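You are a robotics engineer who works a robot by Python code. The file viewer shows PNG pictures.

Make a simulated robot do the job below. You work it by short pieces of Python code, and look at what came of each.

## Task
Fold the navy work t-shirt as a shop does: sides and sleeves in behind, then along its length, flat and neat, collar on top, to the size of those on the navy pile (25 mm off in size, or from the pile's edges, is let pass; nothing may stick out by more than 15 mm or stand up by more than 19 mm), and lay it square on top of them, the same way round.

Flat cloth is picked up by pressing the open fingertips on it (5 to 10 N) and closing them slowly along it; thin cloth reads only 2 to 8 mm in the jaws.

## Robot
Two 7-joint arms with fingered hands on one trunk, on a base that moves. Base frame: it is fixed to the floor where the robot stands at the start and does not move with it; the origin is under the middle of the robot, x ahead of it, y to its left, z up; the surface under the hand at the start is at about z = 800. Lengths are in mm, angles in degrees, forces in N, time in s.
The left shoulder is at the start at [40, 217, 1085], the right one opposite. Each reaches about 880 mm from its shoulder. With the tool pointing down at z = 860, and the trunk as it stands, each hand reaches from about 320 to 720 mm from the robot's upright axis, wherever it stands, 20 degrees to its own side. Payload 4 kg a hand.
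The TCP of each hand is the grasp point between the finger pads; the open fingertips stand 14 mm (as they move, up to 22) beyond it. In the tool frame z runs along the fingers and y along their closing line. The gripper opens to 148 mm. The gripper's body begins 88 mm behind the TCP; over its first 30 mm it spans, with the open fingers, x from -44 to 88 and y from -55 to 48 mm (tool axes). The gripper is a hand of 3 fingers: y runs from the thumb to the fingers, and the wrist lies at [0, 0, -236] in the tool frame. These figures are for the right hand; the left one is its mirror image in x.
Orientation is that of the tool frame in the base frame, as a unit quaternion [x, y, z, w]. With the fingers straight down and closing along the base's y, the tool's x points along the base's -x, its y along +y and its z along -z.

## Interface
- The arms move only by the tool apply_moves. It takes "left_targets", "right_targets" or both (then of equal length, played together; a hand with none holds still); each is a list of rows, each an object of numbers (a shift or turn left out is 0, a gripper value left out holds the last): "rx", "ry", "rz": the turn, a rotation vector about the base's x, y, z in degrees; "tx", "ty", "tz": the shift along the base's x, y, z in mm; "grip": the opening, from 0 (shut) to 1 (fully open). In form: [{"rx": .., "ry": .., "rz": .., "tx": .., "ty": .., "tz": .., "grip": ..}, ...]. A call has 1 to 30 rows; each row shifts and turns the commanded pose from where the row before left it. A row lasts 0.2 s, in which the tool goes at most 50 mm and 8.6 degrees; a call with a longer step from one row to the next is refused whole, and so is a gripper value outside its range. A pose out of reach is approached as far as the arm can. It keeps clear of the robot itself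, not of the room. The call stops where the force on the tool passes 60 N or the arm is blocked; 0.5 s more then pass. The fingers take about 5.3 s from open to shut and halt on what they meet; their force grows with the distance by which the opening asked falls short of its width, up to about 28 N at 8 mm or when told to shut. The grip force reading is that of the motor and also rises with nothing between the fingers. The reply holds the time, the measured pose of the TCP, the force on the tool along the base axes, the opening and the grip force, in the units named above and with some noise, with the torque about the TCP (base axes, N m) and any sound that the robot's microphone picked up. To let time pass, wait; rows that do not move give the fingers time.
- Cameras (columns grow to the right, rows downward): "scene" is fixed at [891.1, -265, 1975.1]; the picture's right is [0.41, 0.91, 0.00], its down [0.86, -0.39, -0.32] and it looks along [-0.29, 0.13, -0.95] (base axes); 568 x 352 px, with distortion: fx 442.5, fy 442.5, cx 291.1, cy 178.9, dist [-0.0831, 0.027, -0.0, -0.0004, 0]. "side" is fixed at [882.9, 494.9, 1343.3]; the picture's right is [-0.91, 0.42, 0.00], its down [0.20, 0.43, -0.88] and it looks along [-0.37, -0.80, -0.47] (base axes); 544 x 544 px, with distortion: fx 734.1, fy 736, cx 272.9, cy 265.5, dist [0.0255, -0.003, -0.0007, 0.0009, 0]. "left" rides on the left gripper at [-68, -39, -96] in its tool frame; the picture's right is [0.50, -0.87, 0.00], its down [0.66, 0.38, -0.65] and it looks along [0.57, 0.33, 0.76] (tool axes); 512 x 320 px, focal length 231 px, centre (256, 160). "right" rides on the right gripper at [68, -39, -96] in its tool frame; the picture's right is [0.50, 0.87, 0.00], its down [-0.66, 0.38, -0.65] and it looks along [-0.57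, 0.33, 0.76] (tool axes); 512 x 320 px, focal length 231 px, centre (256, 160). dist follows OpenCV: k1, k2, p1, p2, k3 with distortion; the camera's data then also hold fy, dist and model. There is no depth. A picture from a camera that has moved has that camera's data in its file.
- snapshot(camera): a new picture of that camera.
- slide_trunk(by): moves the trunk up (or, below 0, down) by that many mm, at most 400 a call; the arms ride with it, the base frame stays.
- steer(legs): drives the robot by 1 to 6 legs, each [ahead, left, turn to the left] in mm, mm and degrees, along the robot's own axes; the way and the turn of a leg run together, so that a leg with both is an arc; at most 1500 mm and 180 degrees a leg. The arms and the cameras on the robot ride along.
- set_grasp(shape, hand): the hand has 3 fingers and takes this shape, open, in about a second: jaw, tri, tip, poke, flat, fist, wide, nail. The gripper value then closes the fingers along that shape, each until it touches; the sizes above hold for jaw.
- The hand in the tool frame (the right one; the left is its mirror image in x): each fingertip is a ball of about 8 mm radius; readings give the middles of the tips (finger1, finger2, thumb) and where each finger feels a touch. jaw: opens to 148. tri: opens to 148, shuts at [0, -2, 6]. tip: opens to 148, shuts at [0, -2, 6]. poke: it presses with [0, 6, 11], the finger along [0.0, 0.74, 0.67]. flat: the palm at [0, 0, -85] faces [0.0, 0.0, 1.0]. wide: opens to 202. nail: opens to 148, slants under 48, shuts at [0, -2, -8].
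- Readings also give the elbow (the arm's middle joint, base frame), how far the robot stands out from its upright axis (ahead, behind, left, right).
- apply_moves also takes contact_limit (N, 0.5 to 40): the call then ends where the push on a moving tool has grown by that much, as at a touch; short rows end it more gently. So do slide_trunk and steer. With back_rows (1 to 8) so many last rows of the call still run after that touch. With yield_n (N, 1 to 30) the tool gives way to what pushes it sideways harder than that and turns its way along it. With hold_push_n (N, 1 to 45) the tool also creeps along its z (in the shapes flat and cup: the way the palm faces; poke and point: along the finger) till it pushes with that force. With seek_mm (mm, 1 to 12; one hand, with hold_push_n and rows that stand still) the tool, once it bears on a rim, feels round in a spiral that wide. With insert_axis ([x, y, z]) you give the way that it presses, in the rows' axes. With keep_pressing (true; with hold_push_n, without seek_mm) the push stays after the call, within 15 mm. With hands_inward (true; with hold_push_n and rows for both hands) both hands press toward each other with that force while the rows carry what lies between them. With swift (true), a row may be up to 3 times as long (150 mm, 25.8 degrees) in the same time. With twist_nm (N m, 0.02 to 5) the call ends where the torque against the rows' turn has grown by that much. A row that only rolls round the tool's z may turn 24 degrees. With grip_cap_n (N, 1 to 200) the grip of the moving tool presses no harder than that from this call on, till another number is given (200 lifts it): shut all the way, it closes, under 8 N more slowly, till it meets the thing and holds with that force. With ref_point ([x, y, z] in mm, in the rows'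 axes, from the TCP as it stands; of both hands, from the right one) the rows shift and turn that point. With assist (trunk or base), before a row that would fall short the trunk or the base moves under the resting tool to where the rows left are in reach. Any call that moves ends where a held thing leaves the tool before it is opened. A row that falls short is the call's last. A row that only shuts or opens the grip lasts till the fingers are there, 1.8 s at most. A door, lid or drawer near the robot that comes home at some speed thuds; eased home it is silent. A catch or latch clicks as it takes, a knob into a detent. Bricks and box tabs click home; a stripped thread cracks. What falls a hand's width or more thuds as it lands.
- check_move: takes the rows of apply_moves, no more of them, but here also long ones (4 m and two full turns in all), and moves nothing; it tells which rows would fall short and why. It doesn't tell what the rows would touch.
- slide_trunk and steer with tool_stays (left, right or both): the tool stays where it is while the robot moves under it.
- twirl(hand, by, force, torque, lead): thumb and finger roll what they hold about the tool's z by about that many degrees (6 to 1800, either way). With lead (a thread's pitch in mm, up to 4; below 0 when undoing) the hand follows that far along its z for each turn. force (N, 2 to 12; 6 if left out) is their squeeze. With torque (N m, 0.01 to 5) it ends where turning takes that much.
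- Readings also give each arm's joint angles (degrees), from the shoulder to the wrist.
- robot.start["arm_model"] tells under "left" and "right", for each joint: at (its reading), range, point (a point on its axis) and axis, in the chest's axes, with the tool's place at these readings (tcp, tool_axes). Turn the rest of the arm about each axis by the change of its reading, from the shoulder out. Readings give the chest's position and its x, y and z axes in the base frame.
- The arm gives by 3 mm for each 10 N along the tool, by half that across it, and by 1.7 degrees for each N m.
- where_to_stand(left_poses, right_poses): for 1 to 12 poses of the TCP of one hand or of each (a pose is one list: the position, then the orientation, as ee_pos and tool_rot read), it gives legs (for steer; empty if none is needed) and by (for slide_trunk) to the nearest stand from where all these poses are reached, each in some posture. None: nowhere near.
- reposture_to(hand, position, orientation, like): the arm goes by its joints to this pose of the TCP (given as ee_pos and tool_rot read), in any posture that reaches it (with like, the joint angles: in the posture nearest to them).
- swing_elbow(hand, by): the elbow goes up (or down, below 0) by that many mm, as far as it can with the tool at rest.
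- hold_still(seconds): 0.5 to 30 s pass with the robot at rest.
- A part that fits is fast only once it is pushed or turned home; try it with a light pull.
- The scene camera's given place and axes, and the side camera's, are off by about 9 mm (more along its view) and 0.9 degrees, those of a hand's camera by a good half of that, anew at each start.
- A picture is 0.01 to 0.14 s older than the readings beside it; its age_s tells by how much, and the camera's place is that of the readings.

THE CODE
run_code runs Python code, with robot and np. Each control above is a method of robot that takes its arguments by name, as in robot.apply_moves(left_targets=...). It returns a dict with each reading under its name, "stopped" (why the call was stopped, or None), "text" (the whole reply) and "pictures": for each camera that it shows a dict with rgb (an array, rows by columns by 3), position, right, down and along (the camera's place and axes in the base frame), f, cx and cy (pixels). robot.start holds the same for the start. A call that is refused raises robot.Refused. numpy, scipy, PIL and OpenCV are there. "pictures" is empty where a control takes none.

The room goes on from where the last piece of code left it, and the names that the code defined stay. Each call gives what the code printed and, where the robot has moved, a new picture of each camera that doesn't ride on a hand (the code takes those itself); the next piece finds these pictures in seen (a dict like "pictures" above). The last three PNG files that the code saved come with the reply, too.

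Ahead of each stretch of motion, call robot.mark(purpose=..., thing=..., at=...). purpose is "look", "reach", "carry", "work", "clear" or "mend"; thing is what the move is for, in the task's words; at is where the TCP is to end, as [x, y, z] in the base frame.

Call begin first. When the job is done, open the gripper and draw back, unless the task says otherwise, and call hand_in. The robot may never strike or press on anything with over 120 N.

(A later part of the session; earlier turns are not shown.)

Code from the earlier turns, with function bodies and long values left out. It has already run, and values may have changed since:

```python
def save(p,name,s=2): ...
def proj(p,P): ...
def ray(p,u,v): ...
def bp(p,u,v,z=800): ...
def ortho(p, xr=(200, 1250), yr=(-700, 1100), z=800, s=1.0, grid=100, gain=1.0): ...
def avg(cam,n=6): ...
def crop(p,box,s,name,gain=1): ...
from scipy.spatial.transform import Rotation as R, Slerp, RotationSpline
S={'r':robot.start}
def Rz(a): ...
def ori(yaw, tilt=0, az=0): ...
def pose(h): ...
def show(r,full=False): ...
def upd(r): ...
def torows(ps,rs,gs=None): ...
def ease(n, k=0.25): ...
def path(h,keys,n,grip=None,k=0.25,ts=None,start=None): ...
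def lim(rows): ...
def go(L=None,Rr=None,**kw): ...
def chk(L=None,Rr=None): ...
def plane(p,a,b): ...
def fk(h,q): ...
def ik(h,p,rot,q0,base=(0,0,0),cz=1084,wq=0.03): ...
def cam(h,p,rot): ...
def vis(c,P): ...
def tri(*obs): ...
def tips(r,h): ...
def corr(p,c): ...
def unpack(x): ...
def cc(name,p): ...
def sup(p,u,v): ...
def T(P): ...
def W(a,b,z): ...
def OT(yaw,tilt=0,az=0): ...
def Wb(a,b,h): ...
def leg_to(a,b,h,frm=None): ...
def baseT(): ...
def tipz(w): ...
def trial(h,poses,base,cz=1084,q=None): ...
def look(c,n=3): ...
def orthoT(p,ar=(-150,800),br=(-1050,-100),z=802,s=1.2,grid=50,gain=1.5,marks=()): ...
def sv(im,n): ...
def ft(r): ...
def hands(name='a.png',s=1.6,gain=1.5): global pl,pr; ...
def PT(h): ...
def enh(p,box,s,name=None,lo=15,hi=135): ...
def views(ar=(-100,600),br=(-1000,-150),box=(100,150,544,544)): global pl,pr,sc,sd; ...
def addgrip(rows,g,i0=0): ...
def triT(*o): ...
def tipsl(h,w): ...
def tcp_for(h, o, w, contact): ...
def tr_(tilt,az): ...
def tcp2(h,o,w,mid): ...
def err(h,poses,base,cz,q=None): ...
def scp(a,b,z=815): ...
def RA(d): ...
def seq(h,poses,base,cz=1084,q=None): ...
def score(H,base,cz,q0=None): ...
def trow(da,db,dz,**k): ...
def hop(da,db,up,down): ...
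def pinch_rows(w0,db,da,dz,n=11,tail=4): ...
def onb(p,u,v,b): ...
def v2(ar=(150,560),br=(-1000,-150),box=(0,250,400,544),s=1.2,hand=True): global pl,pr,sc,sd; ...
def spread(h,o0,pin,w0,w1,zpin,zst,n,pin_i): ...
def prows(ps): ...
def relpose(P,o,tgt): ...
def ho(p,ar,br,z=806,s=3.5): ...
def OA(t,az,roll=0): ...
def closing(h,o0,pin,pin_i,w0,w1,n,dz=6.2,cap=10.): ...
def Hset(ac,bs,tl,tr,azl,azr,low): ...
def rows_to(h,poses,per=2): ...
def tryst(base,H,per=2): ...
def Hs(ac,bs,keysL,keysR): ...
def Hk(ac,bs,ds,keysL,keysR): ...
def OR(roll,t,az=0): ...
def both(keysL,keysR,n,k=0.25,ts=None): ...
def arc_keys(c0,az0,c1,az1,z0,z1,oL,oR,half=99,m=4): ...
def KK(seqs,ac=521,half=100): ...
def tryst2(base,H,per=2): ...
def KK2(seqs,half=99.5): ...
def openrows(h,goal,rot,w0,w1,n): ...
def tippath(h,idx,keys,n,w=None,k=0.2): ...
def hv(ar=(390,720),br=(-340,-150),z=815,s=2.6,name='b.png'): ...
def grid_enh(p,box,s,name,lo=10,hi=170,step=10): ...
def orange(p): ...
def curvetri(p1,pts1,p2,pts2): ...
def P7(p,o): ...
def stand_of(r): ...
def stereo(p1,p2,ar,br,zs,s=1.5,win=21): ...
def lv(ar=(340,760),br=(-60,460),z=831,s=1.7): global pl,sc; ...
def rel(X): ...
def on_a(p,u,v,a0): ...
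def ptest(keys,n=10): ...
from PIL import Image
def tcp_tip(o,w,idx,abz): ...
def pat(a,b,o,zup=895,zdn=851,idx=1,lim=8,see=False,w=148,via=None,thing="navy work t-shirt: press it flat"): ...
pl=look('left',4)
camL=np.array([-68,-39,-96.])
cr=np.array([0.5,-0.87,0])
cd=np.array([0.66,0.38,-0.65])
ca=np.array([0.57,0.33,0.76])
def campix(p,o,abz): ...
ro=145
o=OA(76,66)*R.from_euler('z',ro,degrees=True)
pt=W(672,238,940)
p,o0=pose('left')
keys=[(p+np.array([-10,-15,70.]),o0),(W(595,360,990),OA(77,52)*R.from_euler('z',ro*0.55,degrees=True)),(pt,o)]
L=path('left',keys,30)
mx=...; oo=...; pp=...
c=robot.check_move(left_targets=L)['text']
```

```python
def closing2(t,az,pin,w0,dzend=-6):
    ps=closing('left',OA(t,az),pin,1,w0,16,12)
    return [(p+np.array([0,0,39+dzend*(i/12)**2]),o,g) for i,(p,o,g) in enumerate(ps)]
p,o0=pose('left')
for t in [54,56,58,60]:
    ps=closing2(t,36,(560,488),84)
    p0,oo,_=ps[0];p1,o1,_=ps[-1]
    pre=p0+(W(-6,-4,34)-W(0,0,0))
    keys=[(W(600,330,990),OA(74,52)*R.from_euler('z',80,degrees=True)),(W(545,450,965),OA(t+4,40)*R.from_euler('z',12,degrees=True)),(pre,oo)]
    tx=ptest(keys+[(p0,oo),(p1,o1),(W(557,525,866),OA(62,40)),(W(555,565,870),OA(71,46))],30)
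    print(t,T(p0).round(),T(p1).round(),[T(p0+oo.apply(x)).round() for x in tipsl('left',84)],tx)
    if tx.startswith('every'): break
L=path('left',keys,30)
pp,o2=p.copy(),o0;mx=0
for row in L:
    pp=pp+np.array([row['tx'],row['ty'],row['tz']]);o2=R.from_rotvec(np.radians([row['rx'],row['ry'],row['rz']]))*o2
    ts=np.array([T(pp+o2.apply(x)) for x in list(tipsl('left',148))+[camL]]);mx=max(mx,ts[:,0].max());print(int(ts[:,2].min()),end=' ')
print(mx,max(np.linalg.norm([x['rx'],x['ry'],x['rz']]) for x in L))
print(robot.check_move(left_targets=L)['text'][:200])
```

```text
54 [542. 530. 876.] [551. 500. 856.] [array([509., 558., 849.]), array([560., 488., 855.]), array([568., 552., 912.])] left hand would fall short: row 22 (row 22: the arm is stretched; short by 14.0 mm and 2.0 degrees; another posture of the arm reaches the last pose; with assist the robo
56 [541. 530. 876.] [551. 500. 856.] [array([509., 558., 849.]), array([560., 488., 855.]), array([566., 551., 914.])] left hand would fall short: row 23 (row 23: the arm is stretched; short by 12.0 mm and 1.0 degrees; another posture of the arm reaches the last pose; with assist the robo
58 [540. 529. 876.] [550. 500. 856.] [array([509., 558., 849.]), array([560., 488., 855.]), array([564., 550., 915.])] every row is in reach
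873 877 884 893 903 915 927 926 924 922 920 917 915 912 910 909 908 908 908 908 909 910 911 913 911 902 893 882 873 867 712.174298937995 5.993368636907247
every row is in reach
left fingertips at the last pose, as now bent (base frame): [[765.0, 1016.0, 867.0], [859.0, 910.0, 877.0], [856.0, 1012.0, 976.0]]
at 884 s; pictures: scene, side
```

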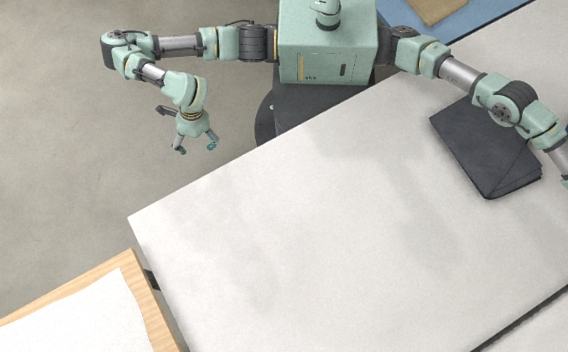

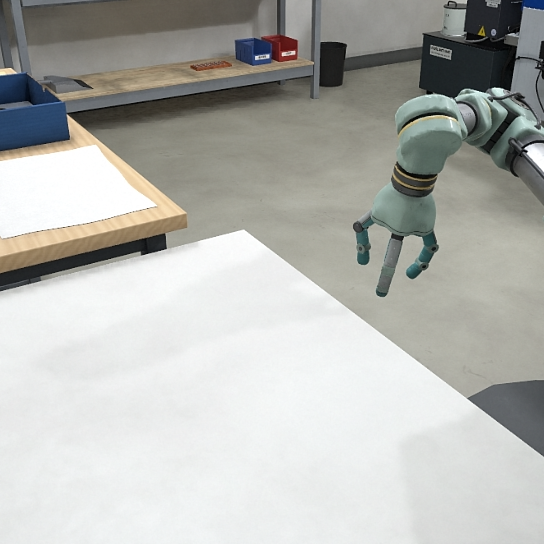

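```python
p,o0=pose('left')
ps58=closing2(59,36,(560,488),84);pre=ps58[0][0]+(W(-6,-4,38)-W(0,0,0));opre=ps58[0][1]
keys=[(W(600,330,990),OA(74,52)*R.from_euler('z',80,degrees=True)),(W(545,450,965),OA(62,40)*R.from_euler('z',12,degrees=True)),(pre,opre)]
L=path('left',keys,30)
for i,row in enumerate(L): row['grip']=max(84,min(148,148-(i-15)*5.4))/148
c=robot.check_move(left_targets=L)['text'];print(c[:100])
if c.startswith('every'):
    robot.mark(purpose="reach",thing="navy work t-shirt: the fold, to draw it to the pile's fold edge",at=list(ps58[0][0]))
    r=go(L)
    lv(ar=(440,720),br=(380,640),z=855,s=2.8)
    for t in [50,52,54,56]:
        ps=closing2(t,36,(560,488),84)
        print(t,ptest([(ps[0][0],ps[0][1]),(ps[-1][0],ps[-1][1])],12))
```

```text
every row is in reach
left fingertips at the last pose, as now bent (base frame): [[766.0, 1015.0, 8
t 891.0 stopped None
  left [823.5, 975.5, 913.7] zyx [131.5   4.  -59.3] F [1.2, 0.2, -0.5] w 83.8 gf 0.0 elb [479.0, 650.0, 967.0]
  right [313.9, -324.1, 812.3] zyx [ 20.5   0.1 -12.1] F [-1.2, -0.2, 2.7] w 69.6 gf 0.1 elb [55.0, -408.0, 982.9]
  base [185.6, 149.7, -26.5] chest [188.1, 152.5, 893.0] out [380.0, 280.0, 1060.0, 630.0]
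50 left hand would fall short: row 3, 4, 5, 6 (row 3: the arm is stretched; short by 5.0 mm and 1.0 degrees; the last pose is in reach with the trunk moved by 50.0 mm; with 
52 left hand would fall short: row 3, 4, 5, 6 (row 3: the arm is stretched; short by 5.0 mm and 1.0 degrees; another posture of the arm reaches the last pose; with assist th
54 left hand would fall short: row 4 (row 4: the arm is stretched; short by 5.0 mm and 1.0 degrees; another posture of the arm reaches the last pose; with assist the robot l
56 every row is in reach
at 891 s; pictures: scene, side, b.png, a.png, c.png
```

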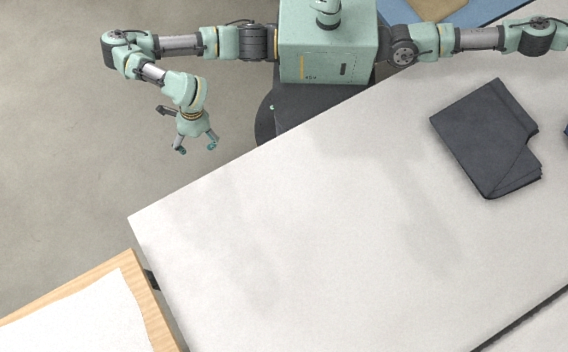

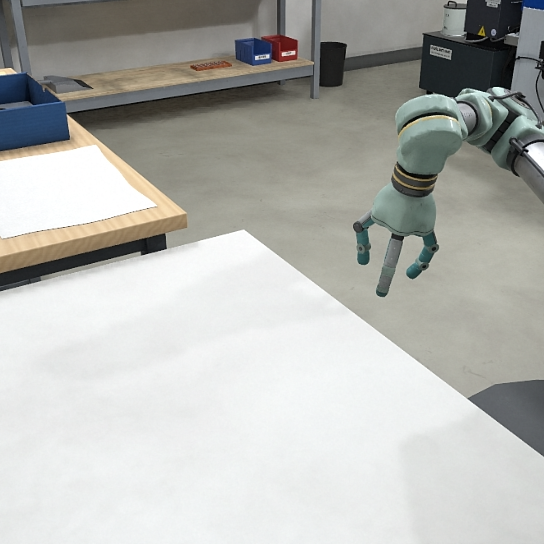

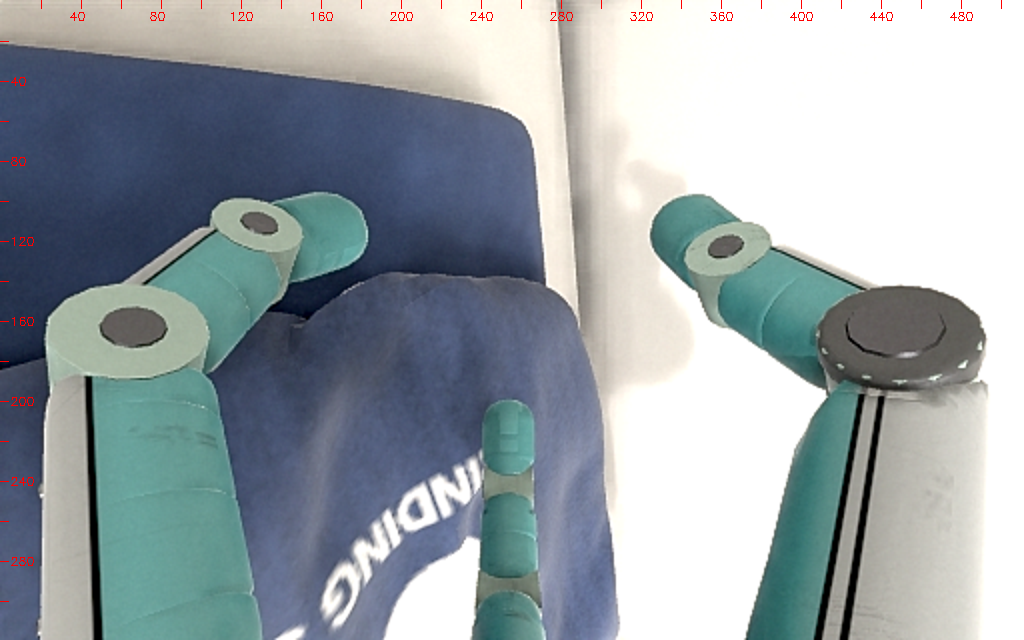

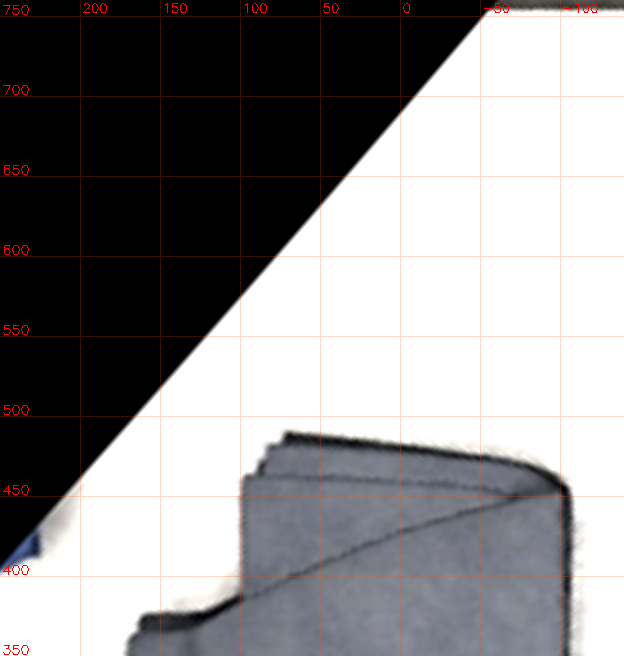

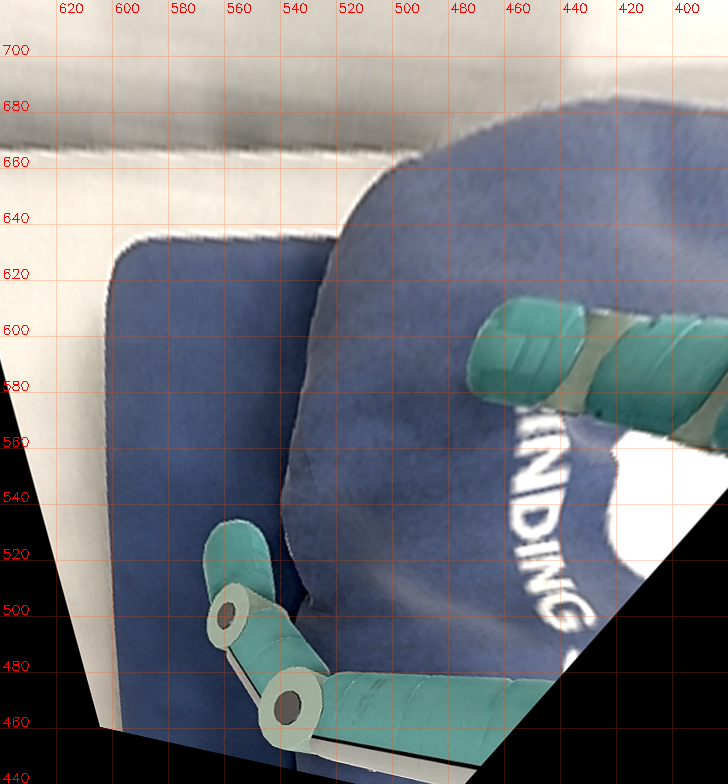

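```python
def closing3(t0,t1,az,pin,w0,dzend=-4):
    out=[]
    for i in range(13):
        t=t0+(t1-t0)*i/12
        p,o,g=closing('left',OA(t,az),pin,1,w0,16,12)[i]
        out.append((p+np.array([0,0,39+dzend*(i/12)**2]),o,g))
    return out
for t1 in [49,51,53,56]:
    ps=closing3(56.5,t1,36,(560,486),84)
    L=path('left',[(ps[0][0],ps[0][1])],8)+prows(ps)
    c=robot.check_move(left_targets=L)['text'];print(t1,c[:80])
    if c.startswith('every'): break
p0,oo,_=ps[0]
r=go(path('left',[(p0+np.array([0,0,-7.]),oo)],8),contact_limit=8)
print(PT('left'),[T(t).round() for t in tips(S['r'],'left')],r.get('left_touch'),r['left_wrist_torque'])
lv(ar=(440,720),br=(380,640),z=852,s=2.8)
```

```text
49 every row is in reach
left fingertips at the last pose, as now bent (base frame)
t 893.7 stopped None
  left [829.1, 977.6, 873.0] zyx [131.7   4.4 -56.8] F [-0.5, 0.2, 5.8] w 82.5 gf 0.0 elb [501.0, 640.0, 954.0]
  right [313.4, -324.7, 812.0] zyx [ 20.5   0.1 -12.1] F [-1.7, -0.1, 3.7] w 69.6 gf 0.1 elb [55.0, -408.0, 982.9]
  base [185.6, 149.7, -26.5] chest [187.4, 151.7, 893.0] out [380.0, 280.0, 1070.0, 630.0]
[539.70842655 526.67958039 873.        ] [array([509., 556., 847.]), array([560., 486., 853.]), array([564., 548., 911.])] [[-42.4, 28.0, 15.8], None, None] [-0.1, 0.04, -0.02]
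at 894 s; pictures: scene, side, b.png, a.png, c.png
```

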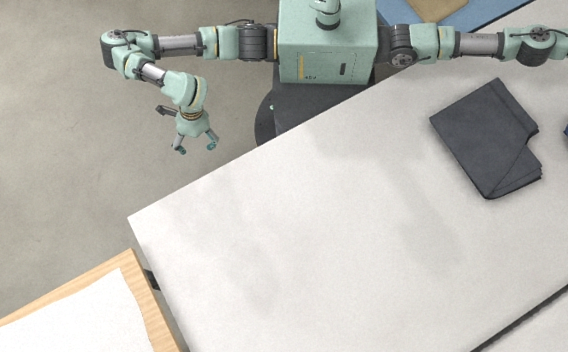

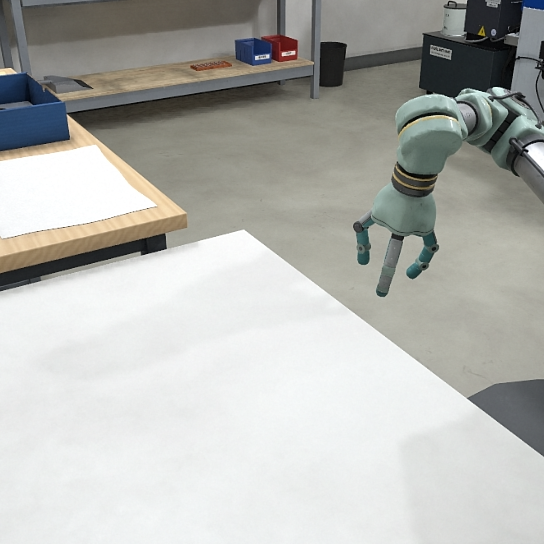

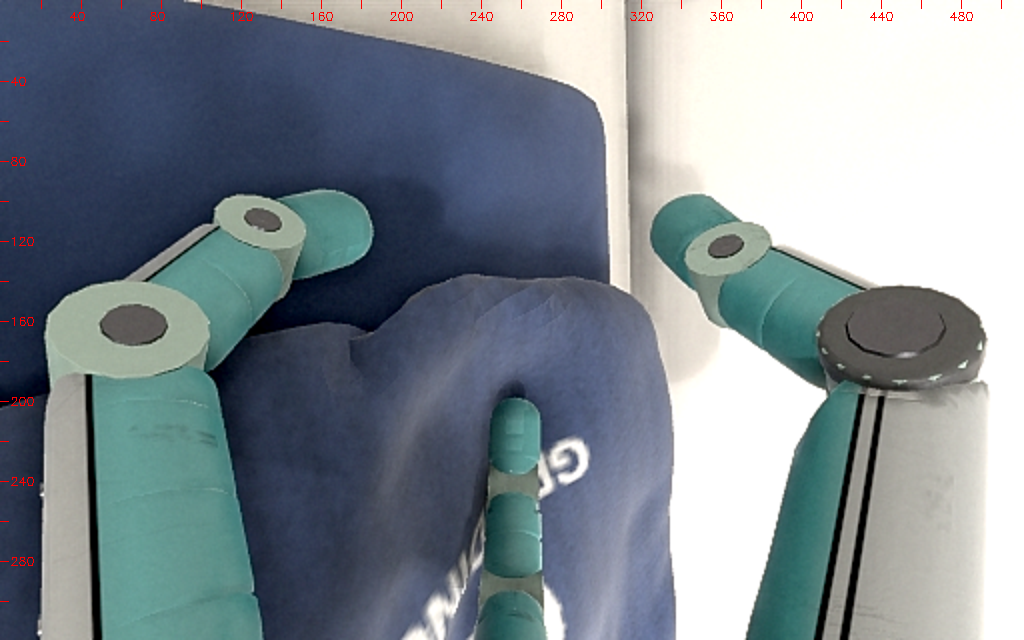

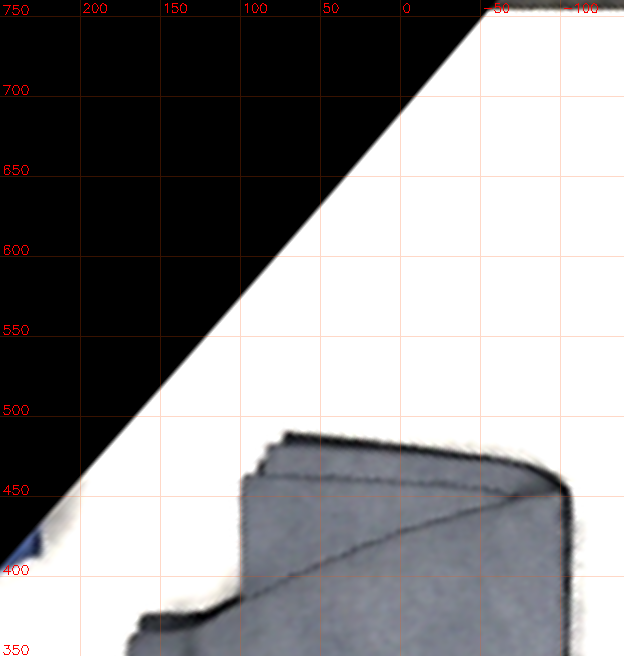

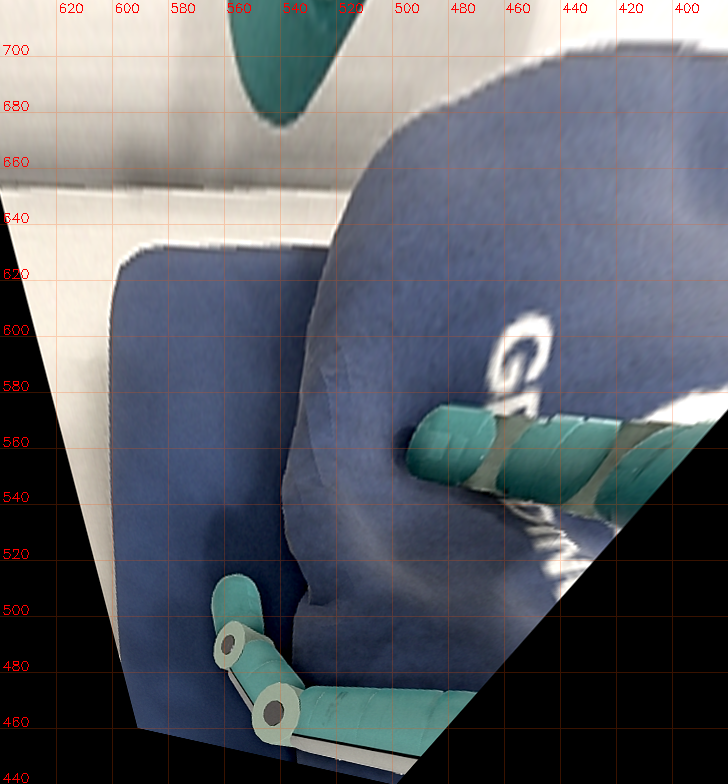

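```python
robot.mark(purpose="work",thing="navy work t-shirt: pinch the fold",at=list(ps[-1][0]))
L=prows(ps)+[dict(grip=0.05),dict(grip=0.0),dict(grip=0.0)]
r=go(L,hold_push_n=7)
print(PT('left'),[T(t).round() for t in tips(S['r'],'left')],r.get('left_touch'),r['left_fingertips'])
lv(ar=(440,720),br=(380,640),z=852,s=2.8)
```

```text
t 895.3 stopped None
  left [833.2, 971.4, 868.7] zyx [131.9   4.9 -55.1] F [0.0, 1.8, 7.5] w 68.6 gf 0.0 elb [515.0, 631.0, 957.0]
  right [313.4, -324.7, 812.0] zyx [ 20.5   0.1 -12.1] F [-1.5, 0.3, 3.6] w 69.6 gf 0.1 elb [55.0, -408.0, 982.9]
  base [185.6, 149.8, -26.5] chest [187.4, 151.7, 893.0] out [380.0, 280.0, 1060.0, 630.0]
[543.1869854  520.11074272 868.7       ] [array([518., 544., 847.]), array([561., 483., 852.]), array([564., 539., 899.])] [[-40.0, 26.8, 9.9], None, None] [[-36.0, 19.0, 6.2], [39.3, 20.8, 5.4], [-0.6, -41.0, 5.2]]
at 895 s; pictures: scene, side, b.png, a.png, c.png
```

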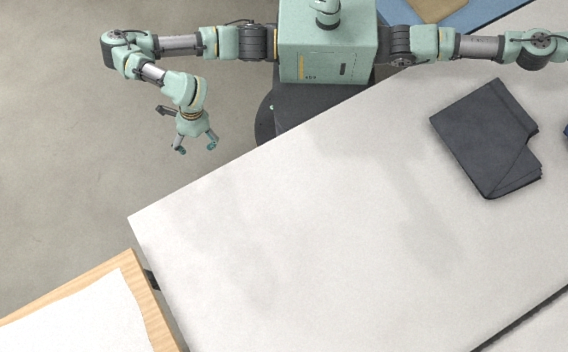

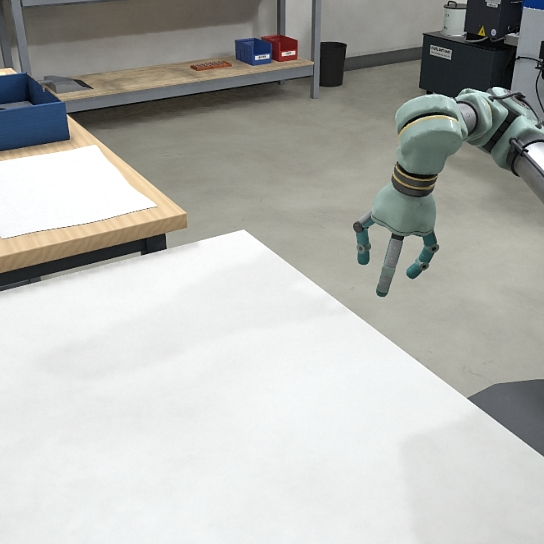

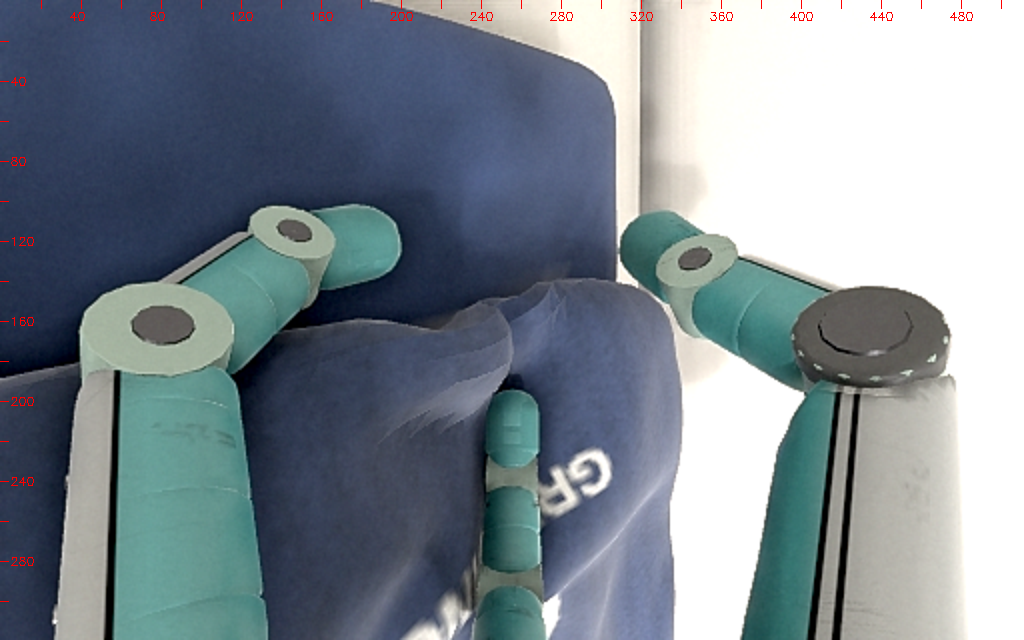

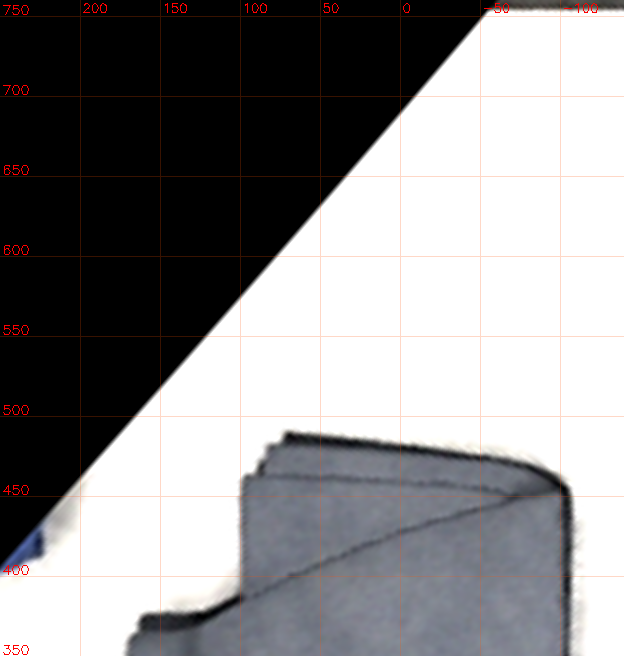

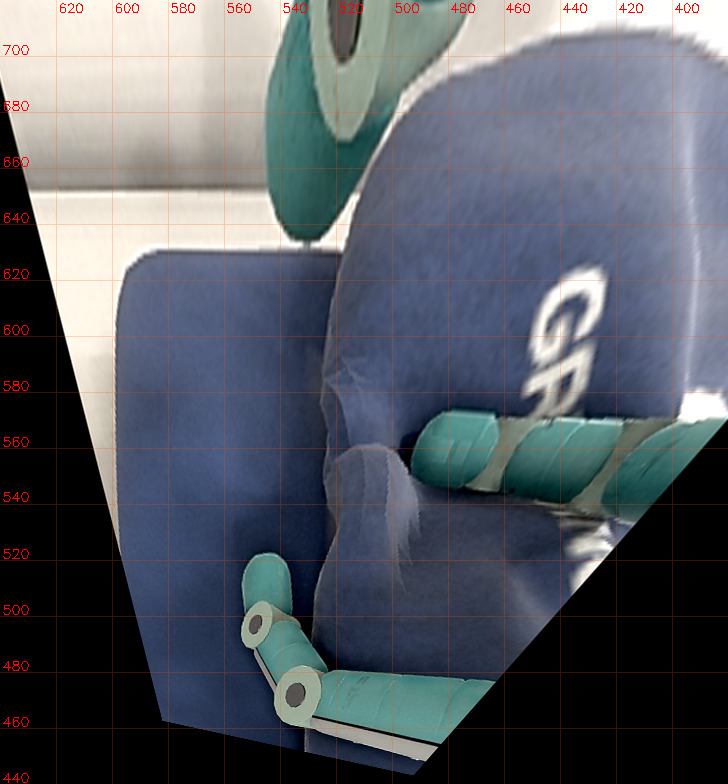

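```python
print(r['text'][:1500])
```

```text
time_s: 895.3
left_ee_pos: [833.2, 971.4, 868.7]
left_tool_rot: [0.817, -0.343, 0.223, -0.407]
left_contact_force: [0.0, 1.8, 7.5]
left_wrist_torque: [0.03, 0.03, 0.09]
left_gripper_width: 68.6
left_finger_force: 0.0
left_shape: jaw
left_fingertips: [[-36.0, 19.0, 6.2], [39.3, 20.8, 5.4], [-0.6, -41.0, 5.2]]
left_touch: [[-40.0, 26.8, 9.9], -, -]
left_joint angles: [-10.0, 100.2, 8.7, 14.8, -90.1, 52.2, -19.4]
left_elbow: [515.0, 631.0, 957.0]
left hand out of reach, approached as far as the arm can: row 3 (row 3: the arm is stretched; short by 0.0 mm and 0.0 degrees)
right_ee_pos: [313.4, -324.7, 812.0]
right_tool_rot: [-0.177, 0.979, -0.104, 0.018]
right_contact_force: [-1.5, 0.3, 3.6]
right_wrist_torque: [0.07, -0.11, 0.06]
right_gripper_width: 69.6
right_finger_force: 0.1
right_shape: jaw
right_fingertips: [[37.0, 20.6, 5.8], [-37.2, 22.0, 5.8], [0.7, -43.7, 5.5]]
right_joint angles: [139.3, 74.0, -111.4, 134.5, -120.1, 128.0, 55.4]
right_elbow: [55.0, -408.0, 982.9]
left joints allow a turn about the tool's z of: [150.0, -190.0]
trunk travel left (down, up): [-65.0, 441.0]
robot x, y, heading: [185.6, 149.8, -26.5]
stands out: [380.0, 280.0, 1060.0, 630.0]
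chest position: [187.4, 151.7, 893.0]
chest axes: [[0.8957, -0.4447, -0.0016], [0.4447, 0.8957, 0.0], [0.0014, -0.0007, 1.0]]
at 895 s; pictures: none, as the robot has not moved
```

```python
ps=closing3(55.3,53,36,(561,483),68.6,dzend=-3)
L=prows(ps)+[dict(grip=0.05),dict(grip=0.0),dict(grip=0.0)]
c=robot.check_move(left_targets=L)['text'];print(c[:100],T(ps[0][0]),T(ps[-1][0]))
if c.startswith('every'):
    r=go(L[:7])
    print(PT('left'),[T(t).round() for t in tips(S['r'],'left')],r.get('left_touch'),r['left_fingertips'])
    lv(ar=(440,720),br=(380,640),z=852,s=2.8)
    Lrest=L[7:]
```

```text
every row is in reach
left fingertips at the last pose, as now bent (base frame): [[817.0, 970.0, 82 [544.26078107 518.13138545 872.62939525] [551.97707326 495.4576249  859.44198299]
t 897.5 stopped None
  left [839.9, 959.3, 862.1] zyx [131.7   7.5 -53.4] F [0.6, 0.8, 8.0] w 35.6 gf 0.1 elb [514.0, 632.0, 955.0]
  right [313.2, -324.9, 812.0] zyx [ 20.5  -0.  -12. ] F [-1.4, -0.3, 3.1] w 69.6 gf 0.2 elb [55.0, -408.0, 982.9]
  base [185.7, 149.7, -26.5] chest [187.4, 151.3, 892.5] out [380.0, 280.0, 1050.0, 630.0]
[548.68032435 507.41731028 862.1       ] [array([535., 524., 847.]), array([562., 484., 851.]), array([566., 523., 881.])] [[-26.6, 19.0, 11.8], None, None] [[-23.3, 10.5, 5.9], [25.2, 13.9, 5.8], [-0.3, -29.1, 7.2]]
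at 898 s; pictures: scene, side, b.png, a.png, c.png
```

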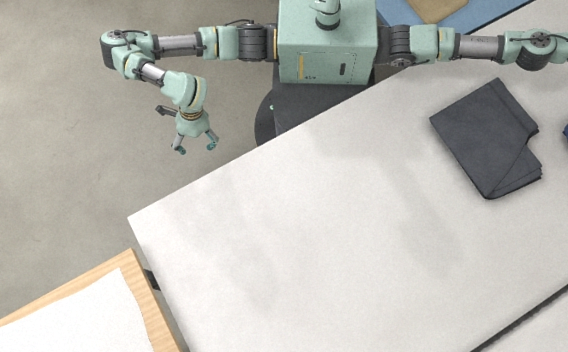

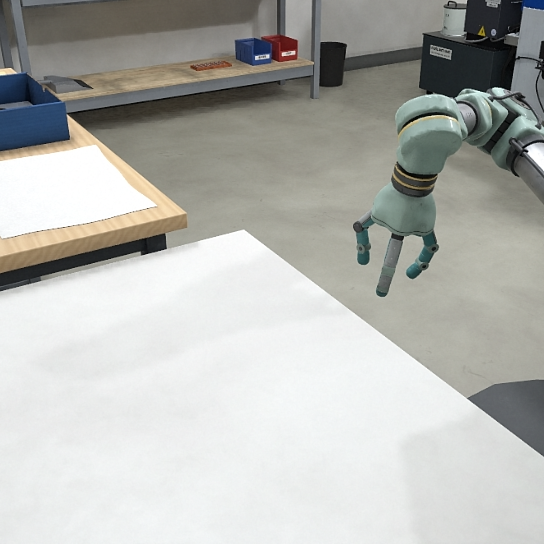

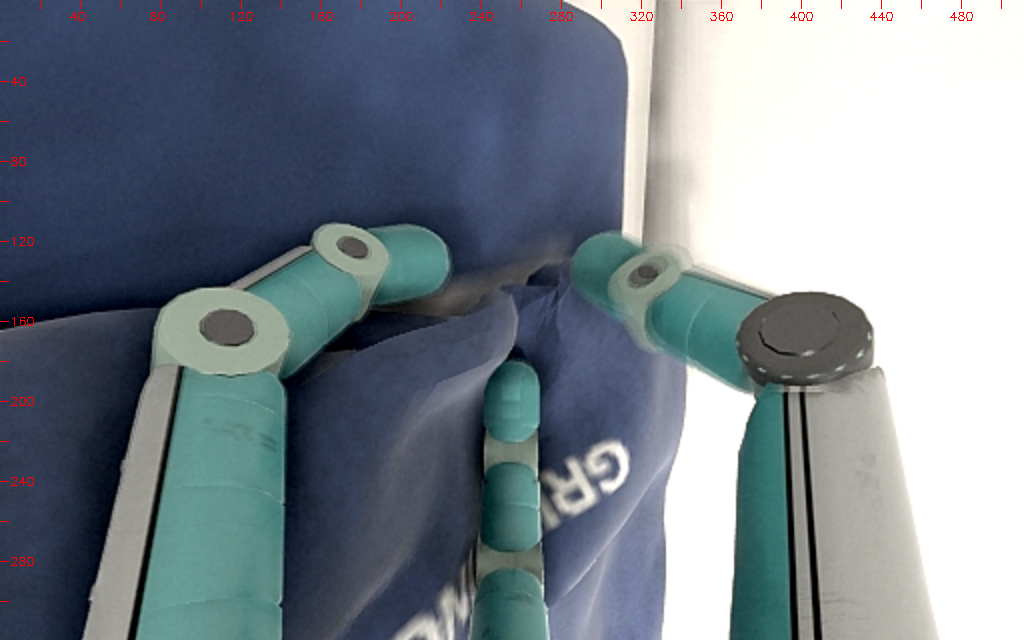

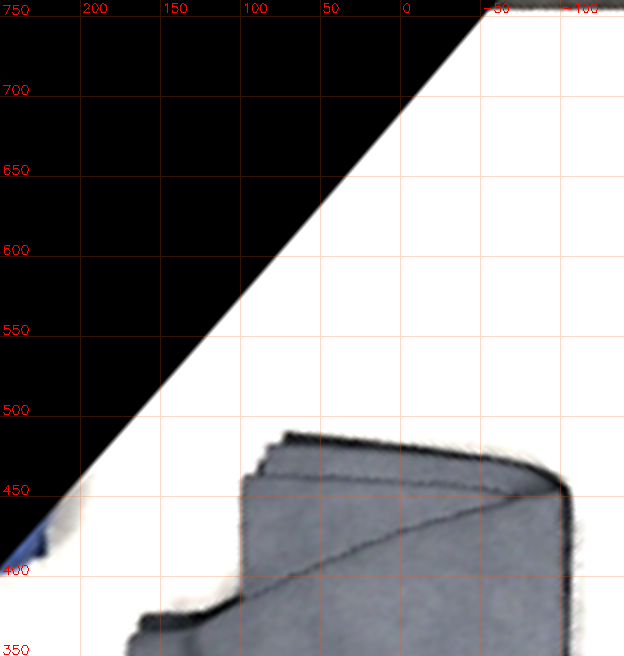

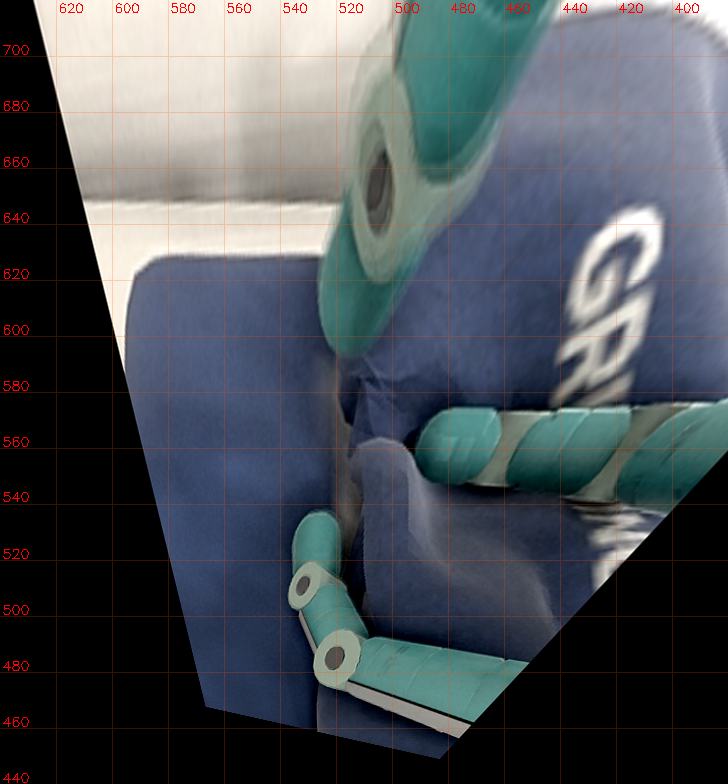

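```python
def closing4(t,az,ab,w0,n=13,dzend=-3):
    out=[]
    for i,(p,o,g) in enumerate(closing('left',OA(t,az),(560,470),1,w0,16,n)):
        q=W(ab[0],ab[1],p[2]+39+dzend*(i/n)**2);out.append((q,o,g))
    return out
ps=closing4(52,34,(548,492),94,n=15)
p0,oo,_=ps[0];print(T(p0),[T(p0+oo.apply(x)).round() for x in tipsl('left',94)])
p,o=pose('left')
pre=p0+np.array([0,0,26.])
L=path('left',[(p+np.array([-2,-2,24.]),o),(pre,oo)],11)
for i,row in enumerate(L): row['grip']=min(94,35.6+(i+1)*5.5)/148
L2=path('left',[(p0+np.array([0,0,-7.]),oo)],7,start=(pre,oo))
c=robot.check_move(left_targets=L+L2)['text'];print(c[:200])
if c.startswith('every'):
    robot.mark(purpose="mend",thing="navy work t-shirt: take a deeper bite of the fold",at=list(p0))
    r=go(L)
    lv(ar=(440,720),br=(380,640),z=855,s=2.8)
```

```text
[548.         492.         877.21048527] [array([512., 523., 849.]), array([565., 444., 855.]), array([579., 516., 917.])]
every row is in reach
left fingertips at the last pose, as now bent (base frame): [[823.0, 962.0, 849.0], [856.0, 920.0, 851.0], [856.0, 959.0, 883.0]]
t 901.0 stopped None
  left [841.2, 944.6, 897.5] zyx [129.8   4.1 -51.7] F [0.4, 0.5, -0.2] w 95.7 gf 0.0 elb [521.0, 621.0, 981.0]
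  right [313.9, -324.1, 812.4] zyx [ 20.5   0.1 -12.1] F [-1.5, 0.0, 2.8] w 69.6 gf 0.0 elb [55.0, -408.0, 982.9]
  base [185.7, 149.7, -26.5] chest [188.3, 152.4, 892.9] out [380.0, 280.0, 1050.0, 630.0]
at 901 s; pictures: scene, side, b.png, a.png, c.png
```

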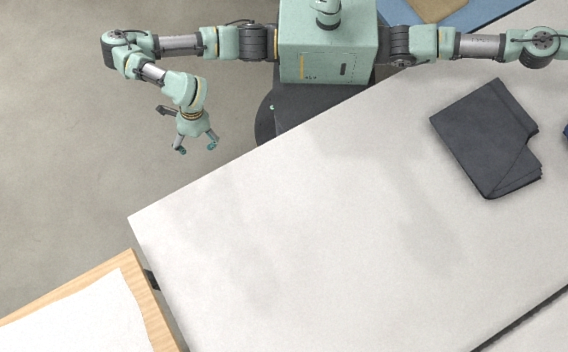

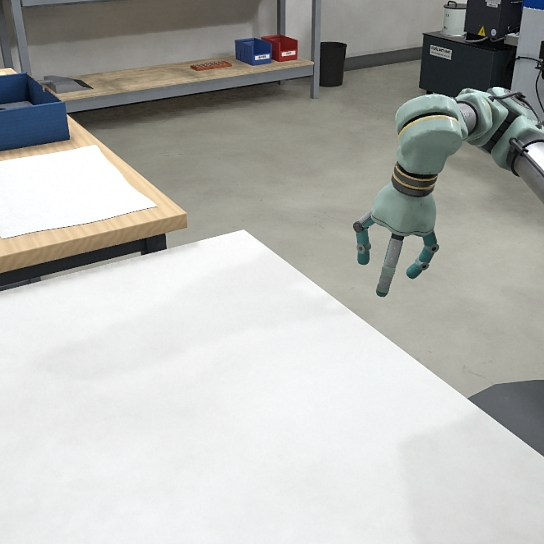

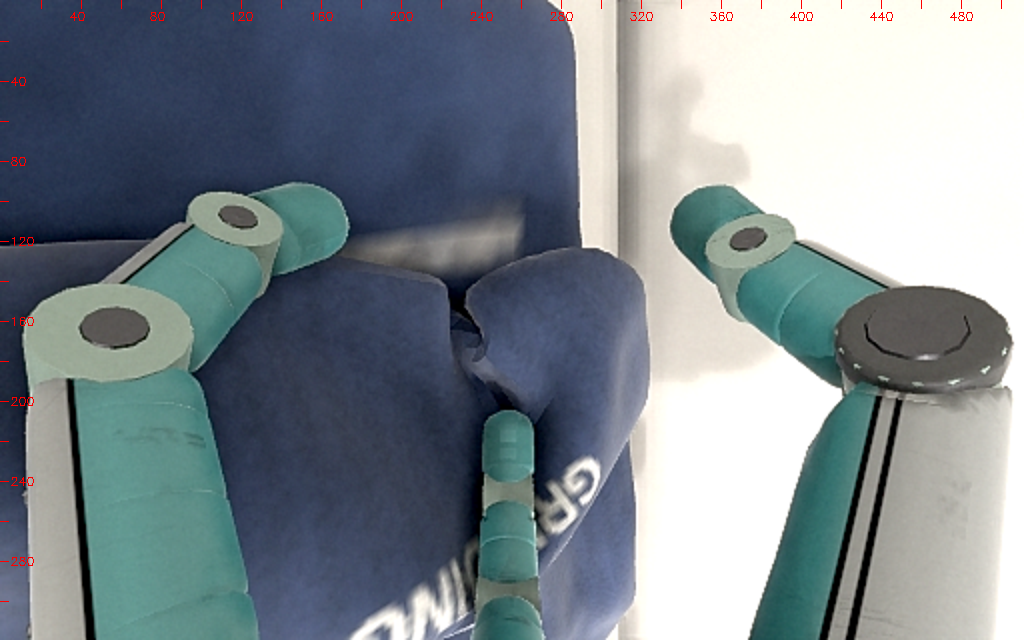

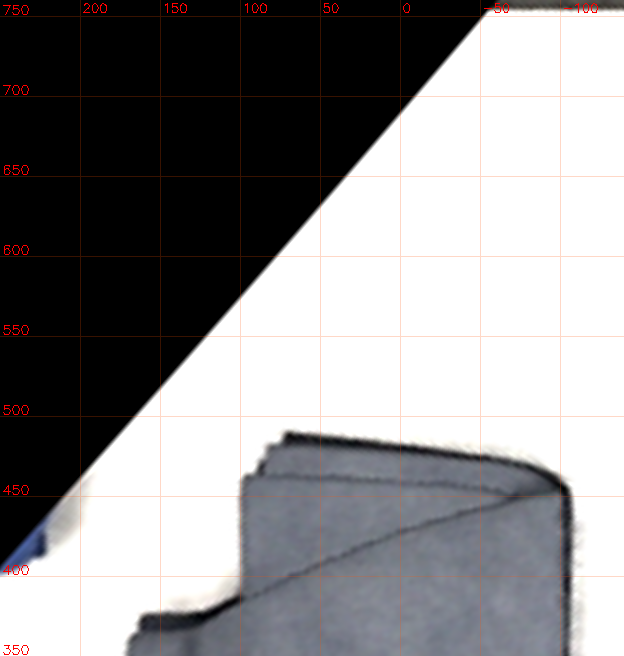

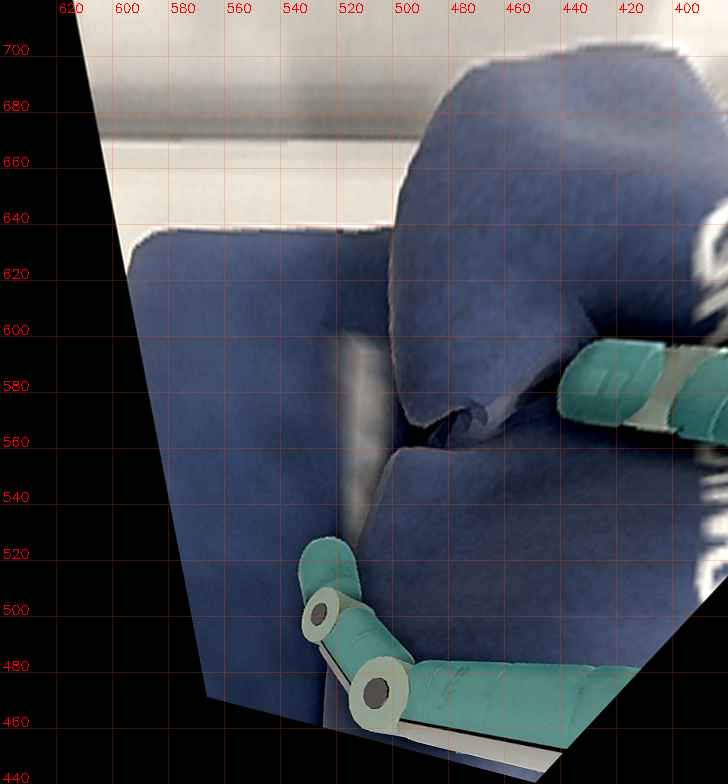

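```python
pl=look('left',6);grid_enh(pl,(190,110,330,270),6,'d.png',hi=120,step=10)
import shutil;shutil.copy('d.png','o1.png')
p,o=pose('left')
L=path('left',[(p+np.array([-4,-4,32.]),OA(57,34))],7)
c=robot.check_move(left_targets=L)['text'];print(c[:100])
if c.startswith('every'):
    robot.mark(purpose="mend",thing="navy work t-shirt: free the finger from the cloth",at=list(p+np.array([-4,-4,32.])))
    r=go(L)
    pl=look('left',6);grid_enh(pl,(0,0,512,320),2,'b.png',hi=170,step=20);sv(ho(pl,(440,720),(320,640),z=858,s=2.6),'c.png')
    Image.open('d.png').save('a.png')
```

```text
every row is in reach
left fingertips at the last pose, as now bent (base frame): [[799.0, 971.0, 90
t 903.1 stopped None
  left [836.9, 940.8, 930.5] zyx [129.7  -0.  -56.8] F [0.3, 0.0, -0.5] w 94.4 gf 0.0 elb [471.0, 649.0, 984.0]
  right [313.8, -324.1, 812.4] zyx [ 20.5   0.1 -12.1] F [-1.3, 0.4, 2.6] w 69.6 gf 0.1 elb [55.0, -408.0, 984.0]
  base [185.6, 149.7, -26.5] chest [188.1, 152.5, 893.3] out [380.0, 280.0, 1040.0, 630.0]
at 903 s; pictures: scene, side, b.png, c.png, a.png
```

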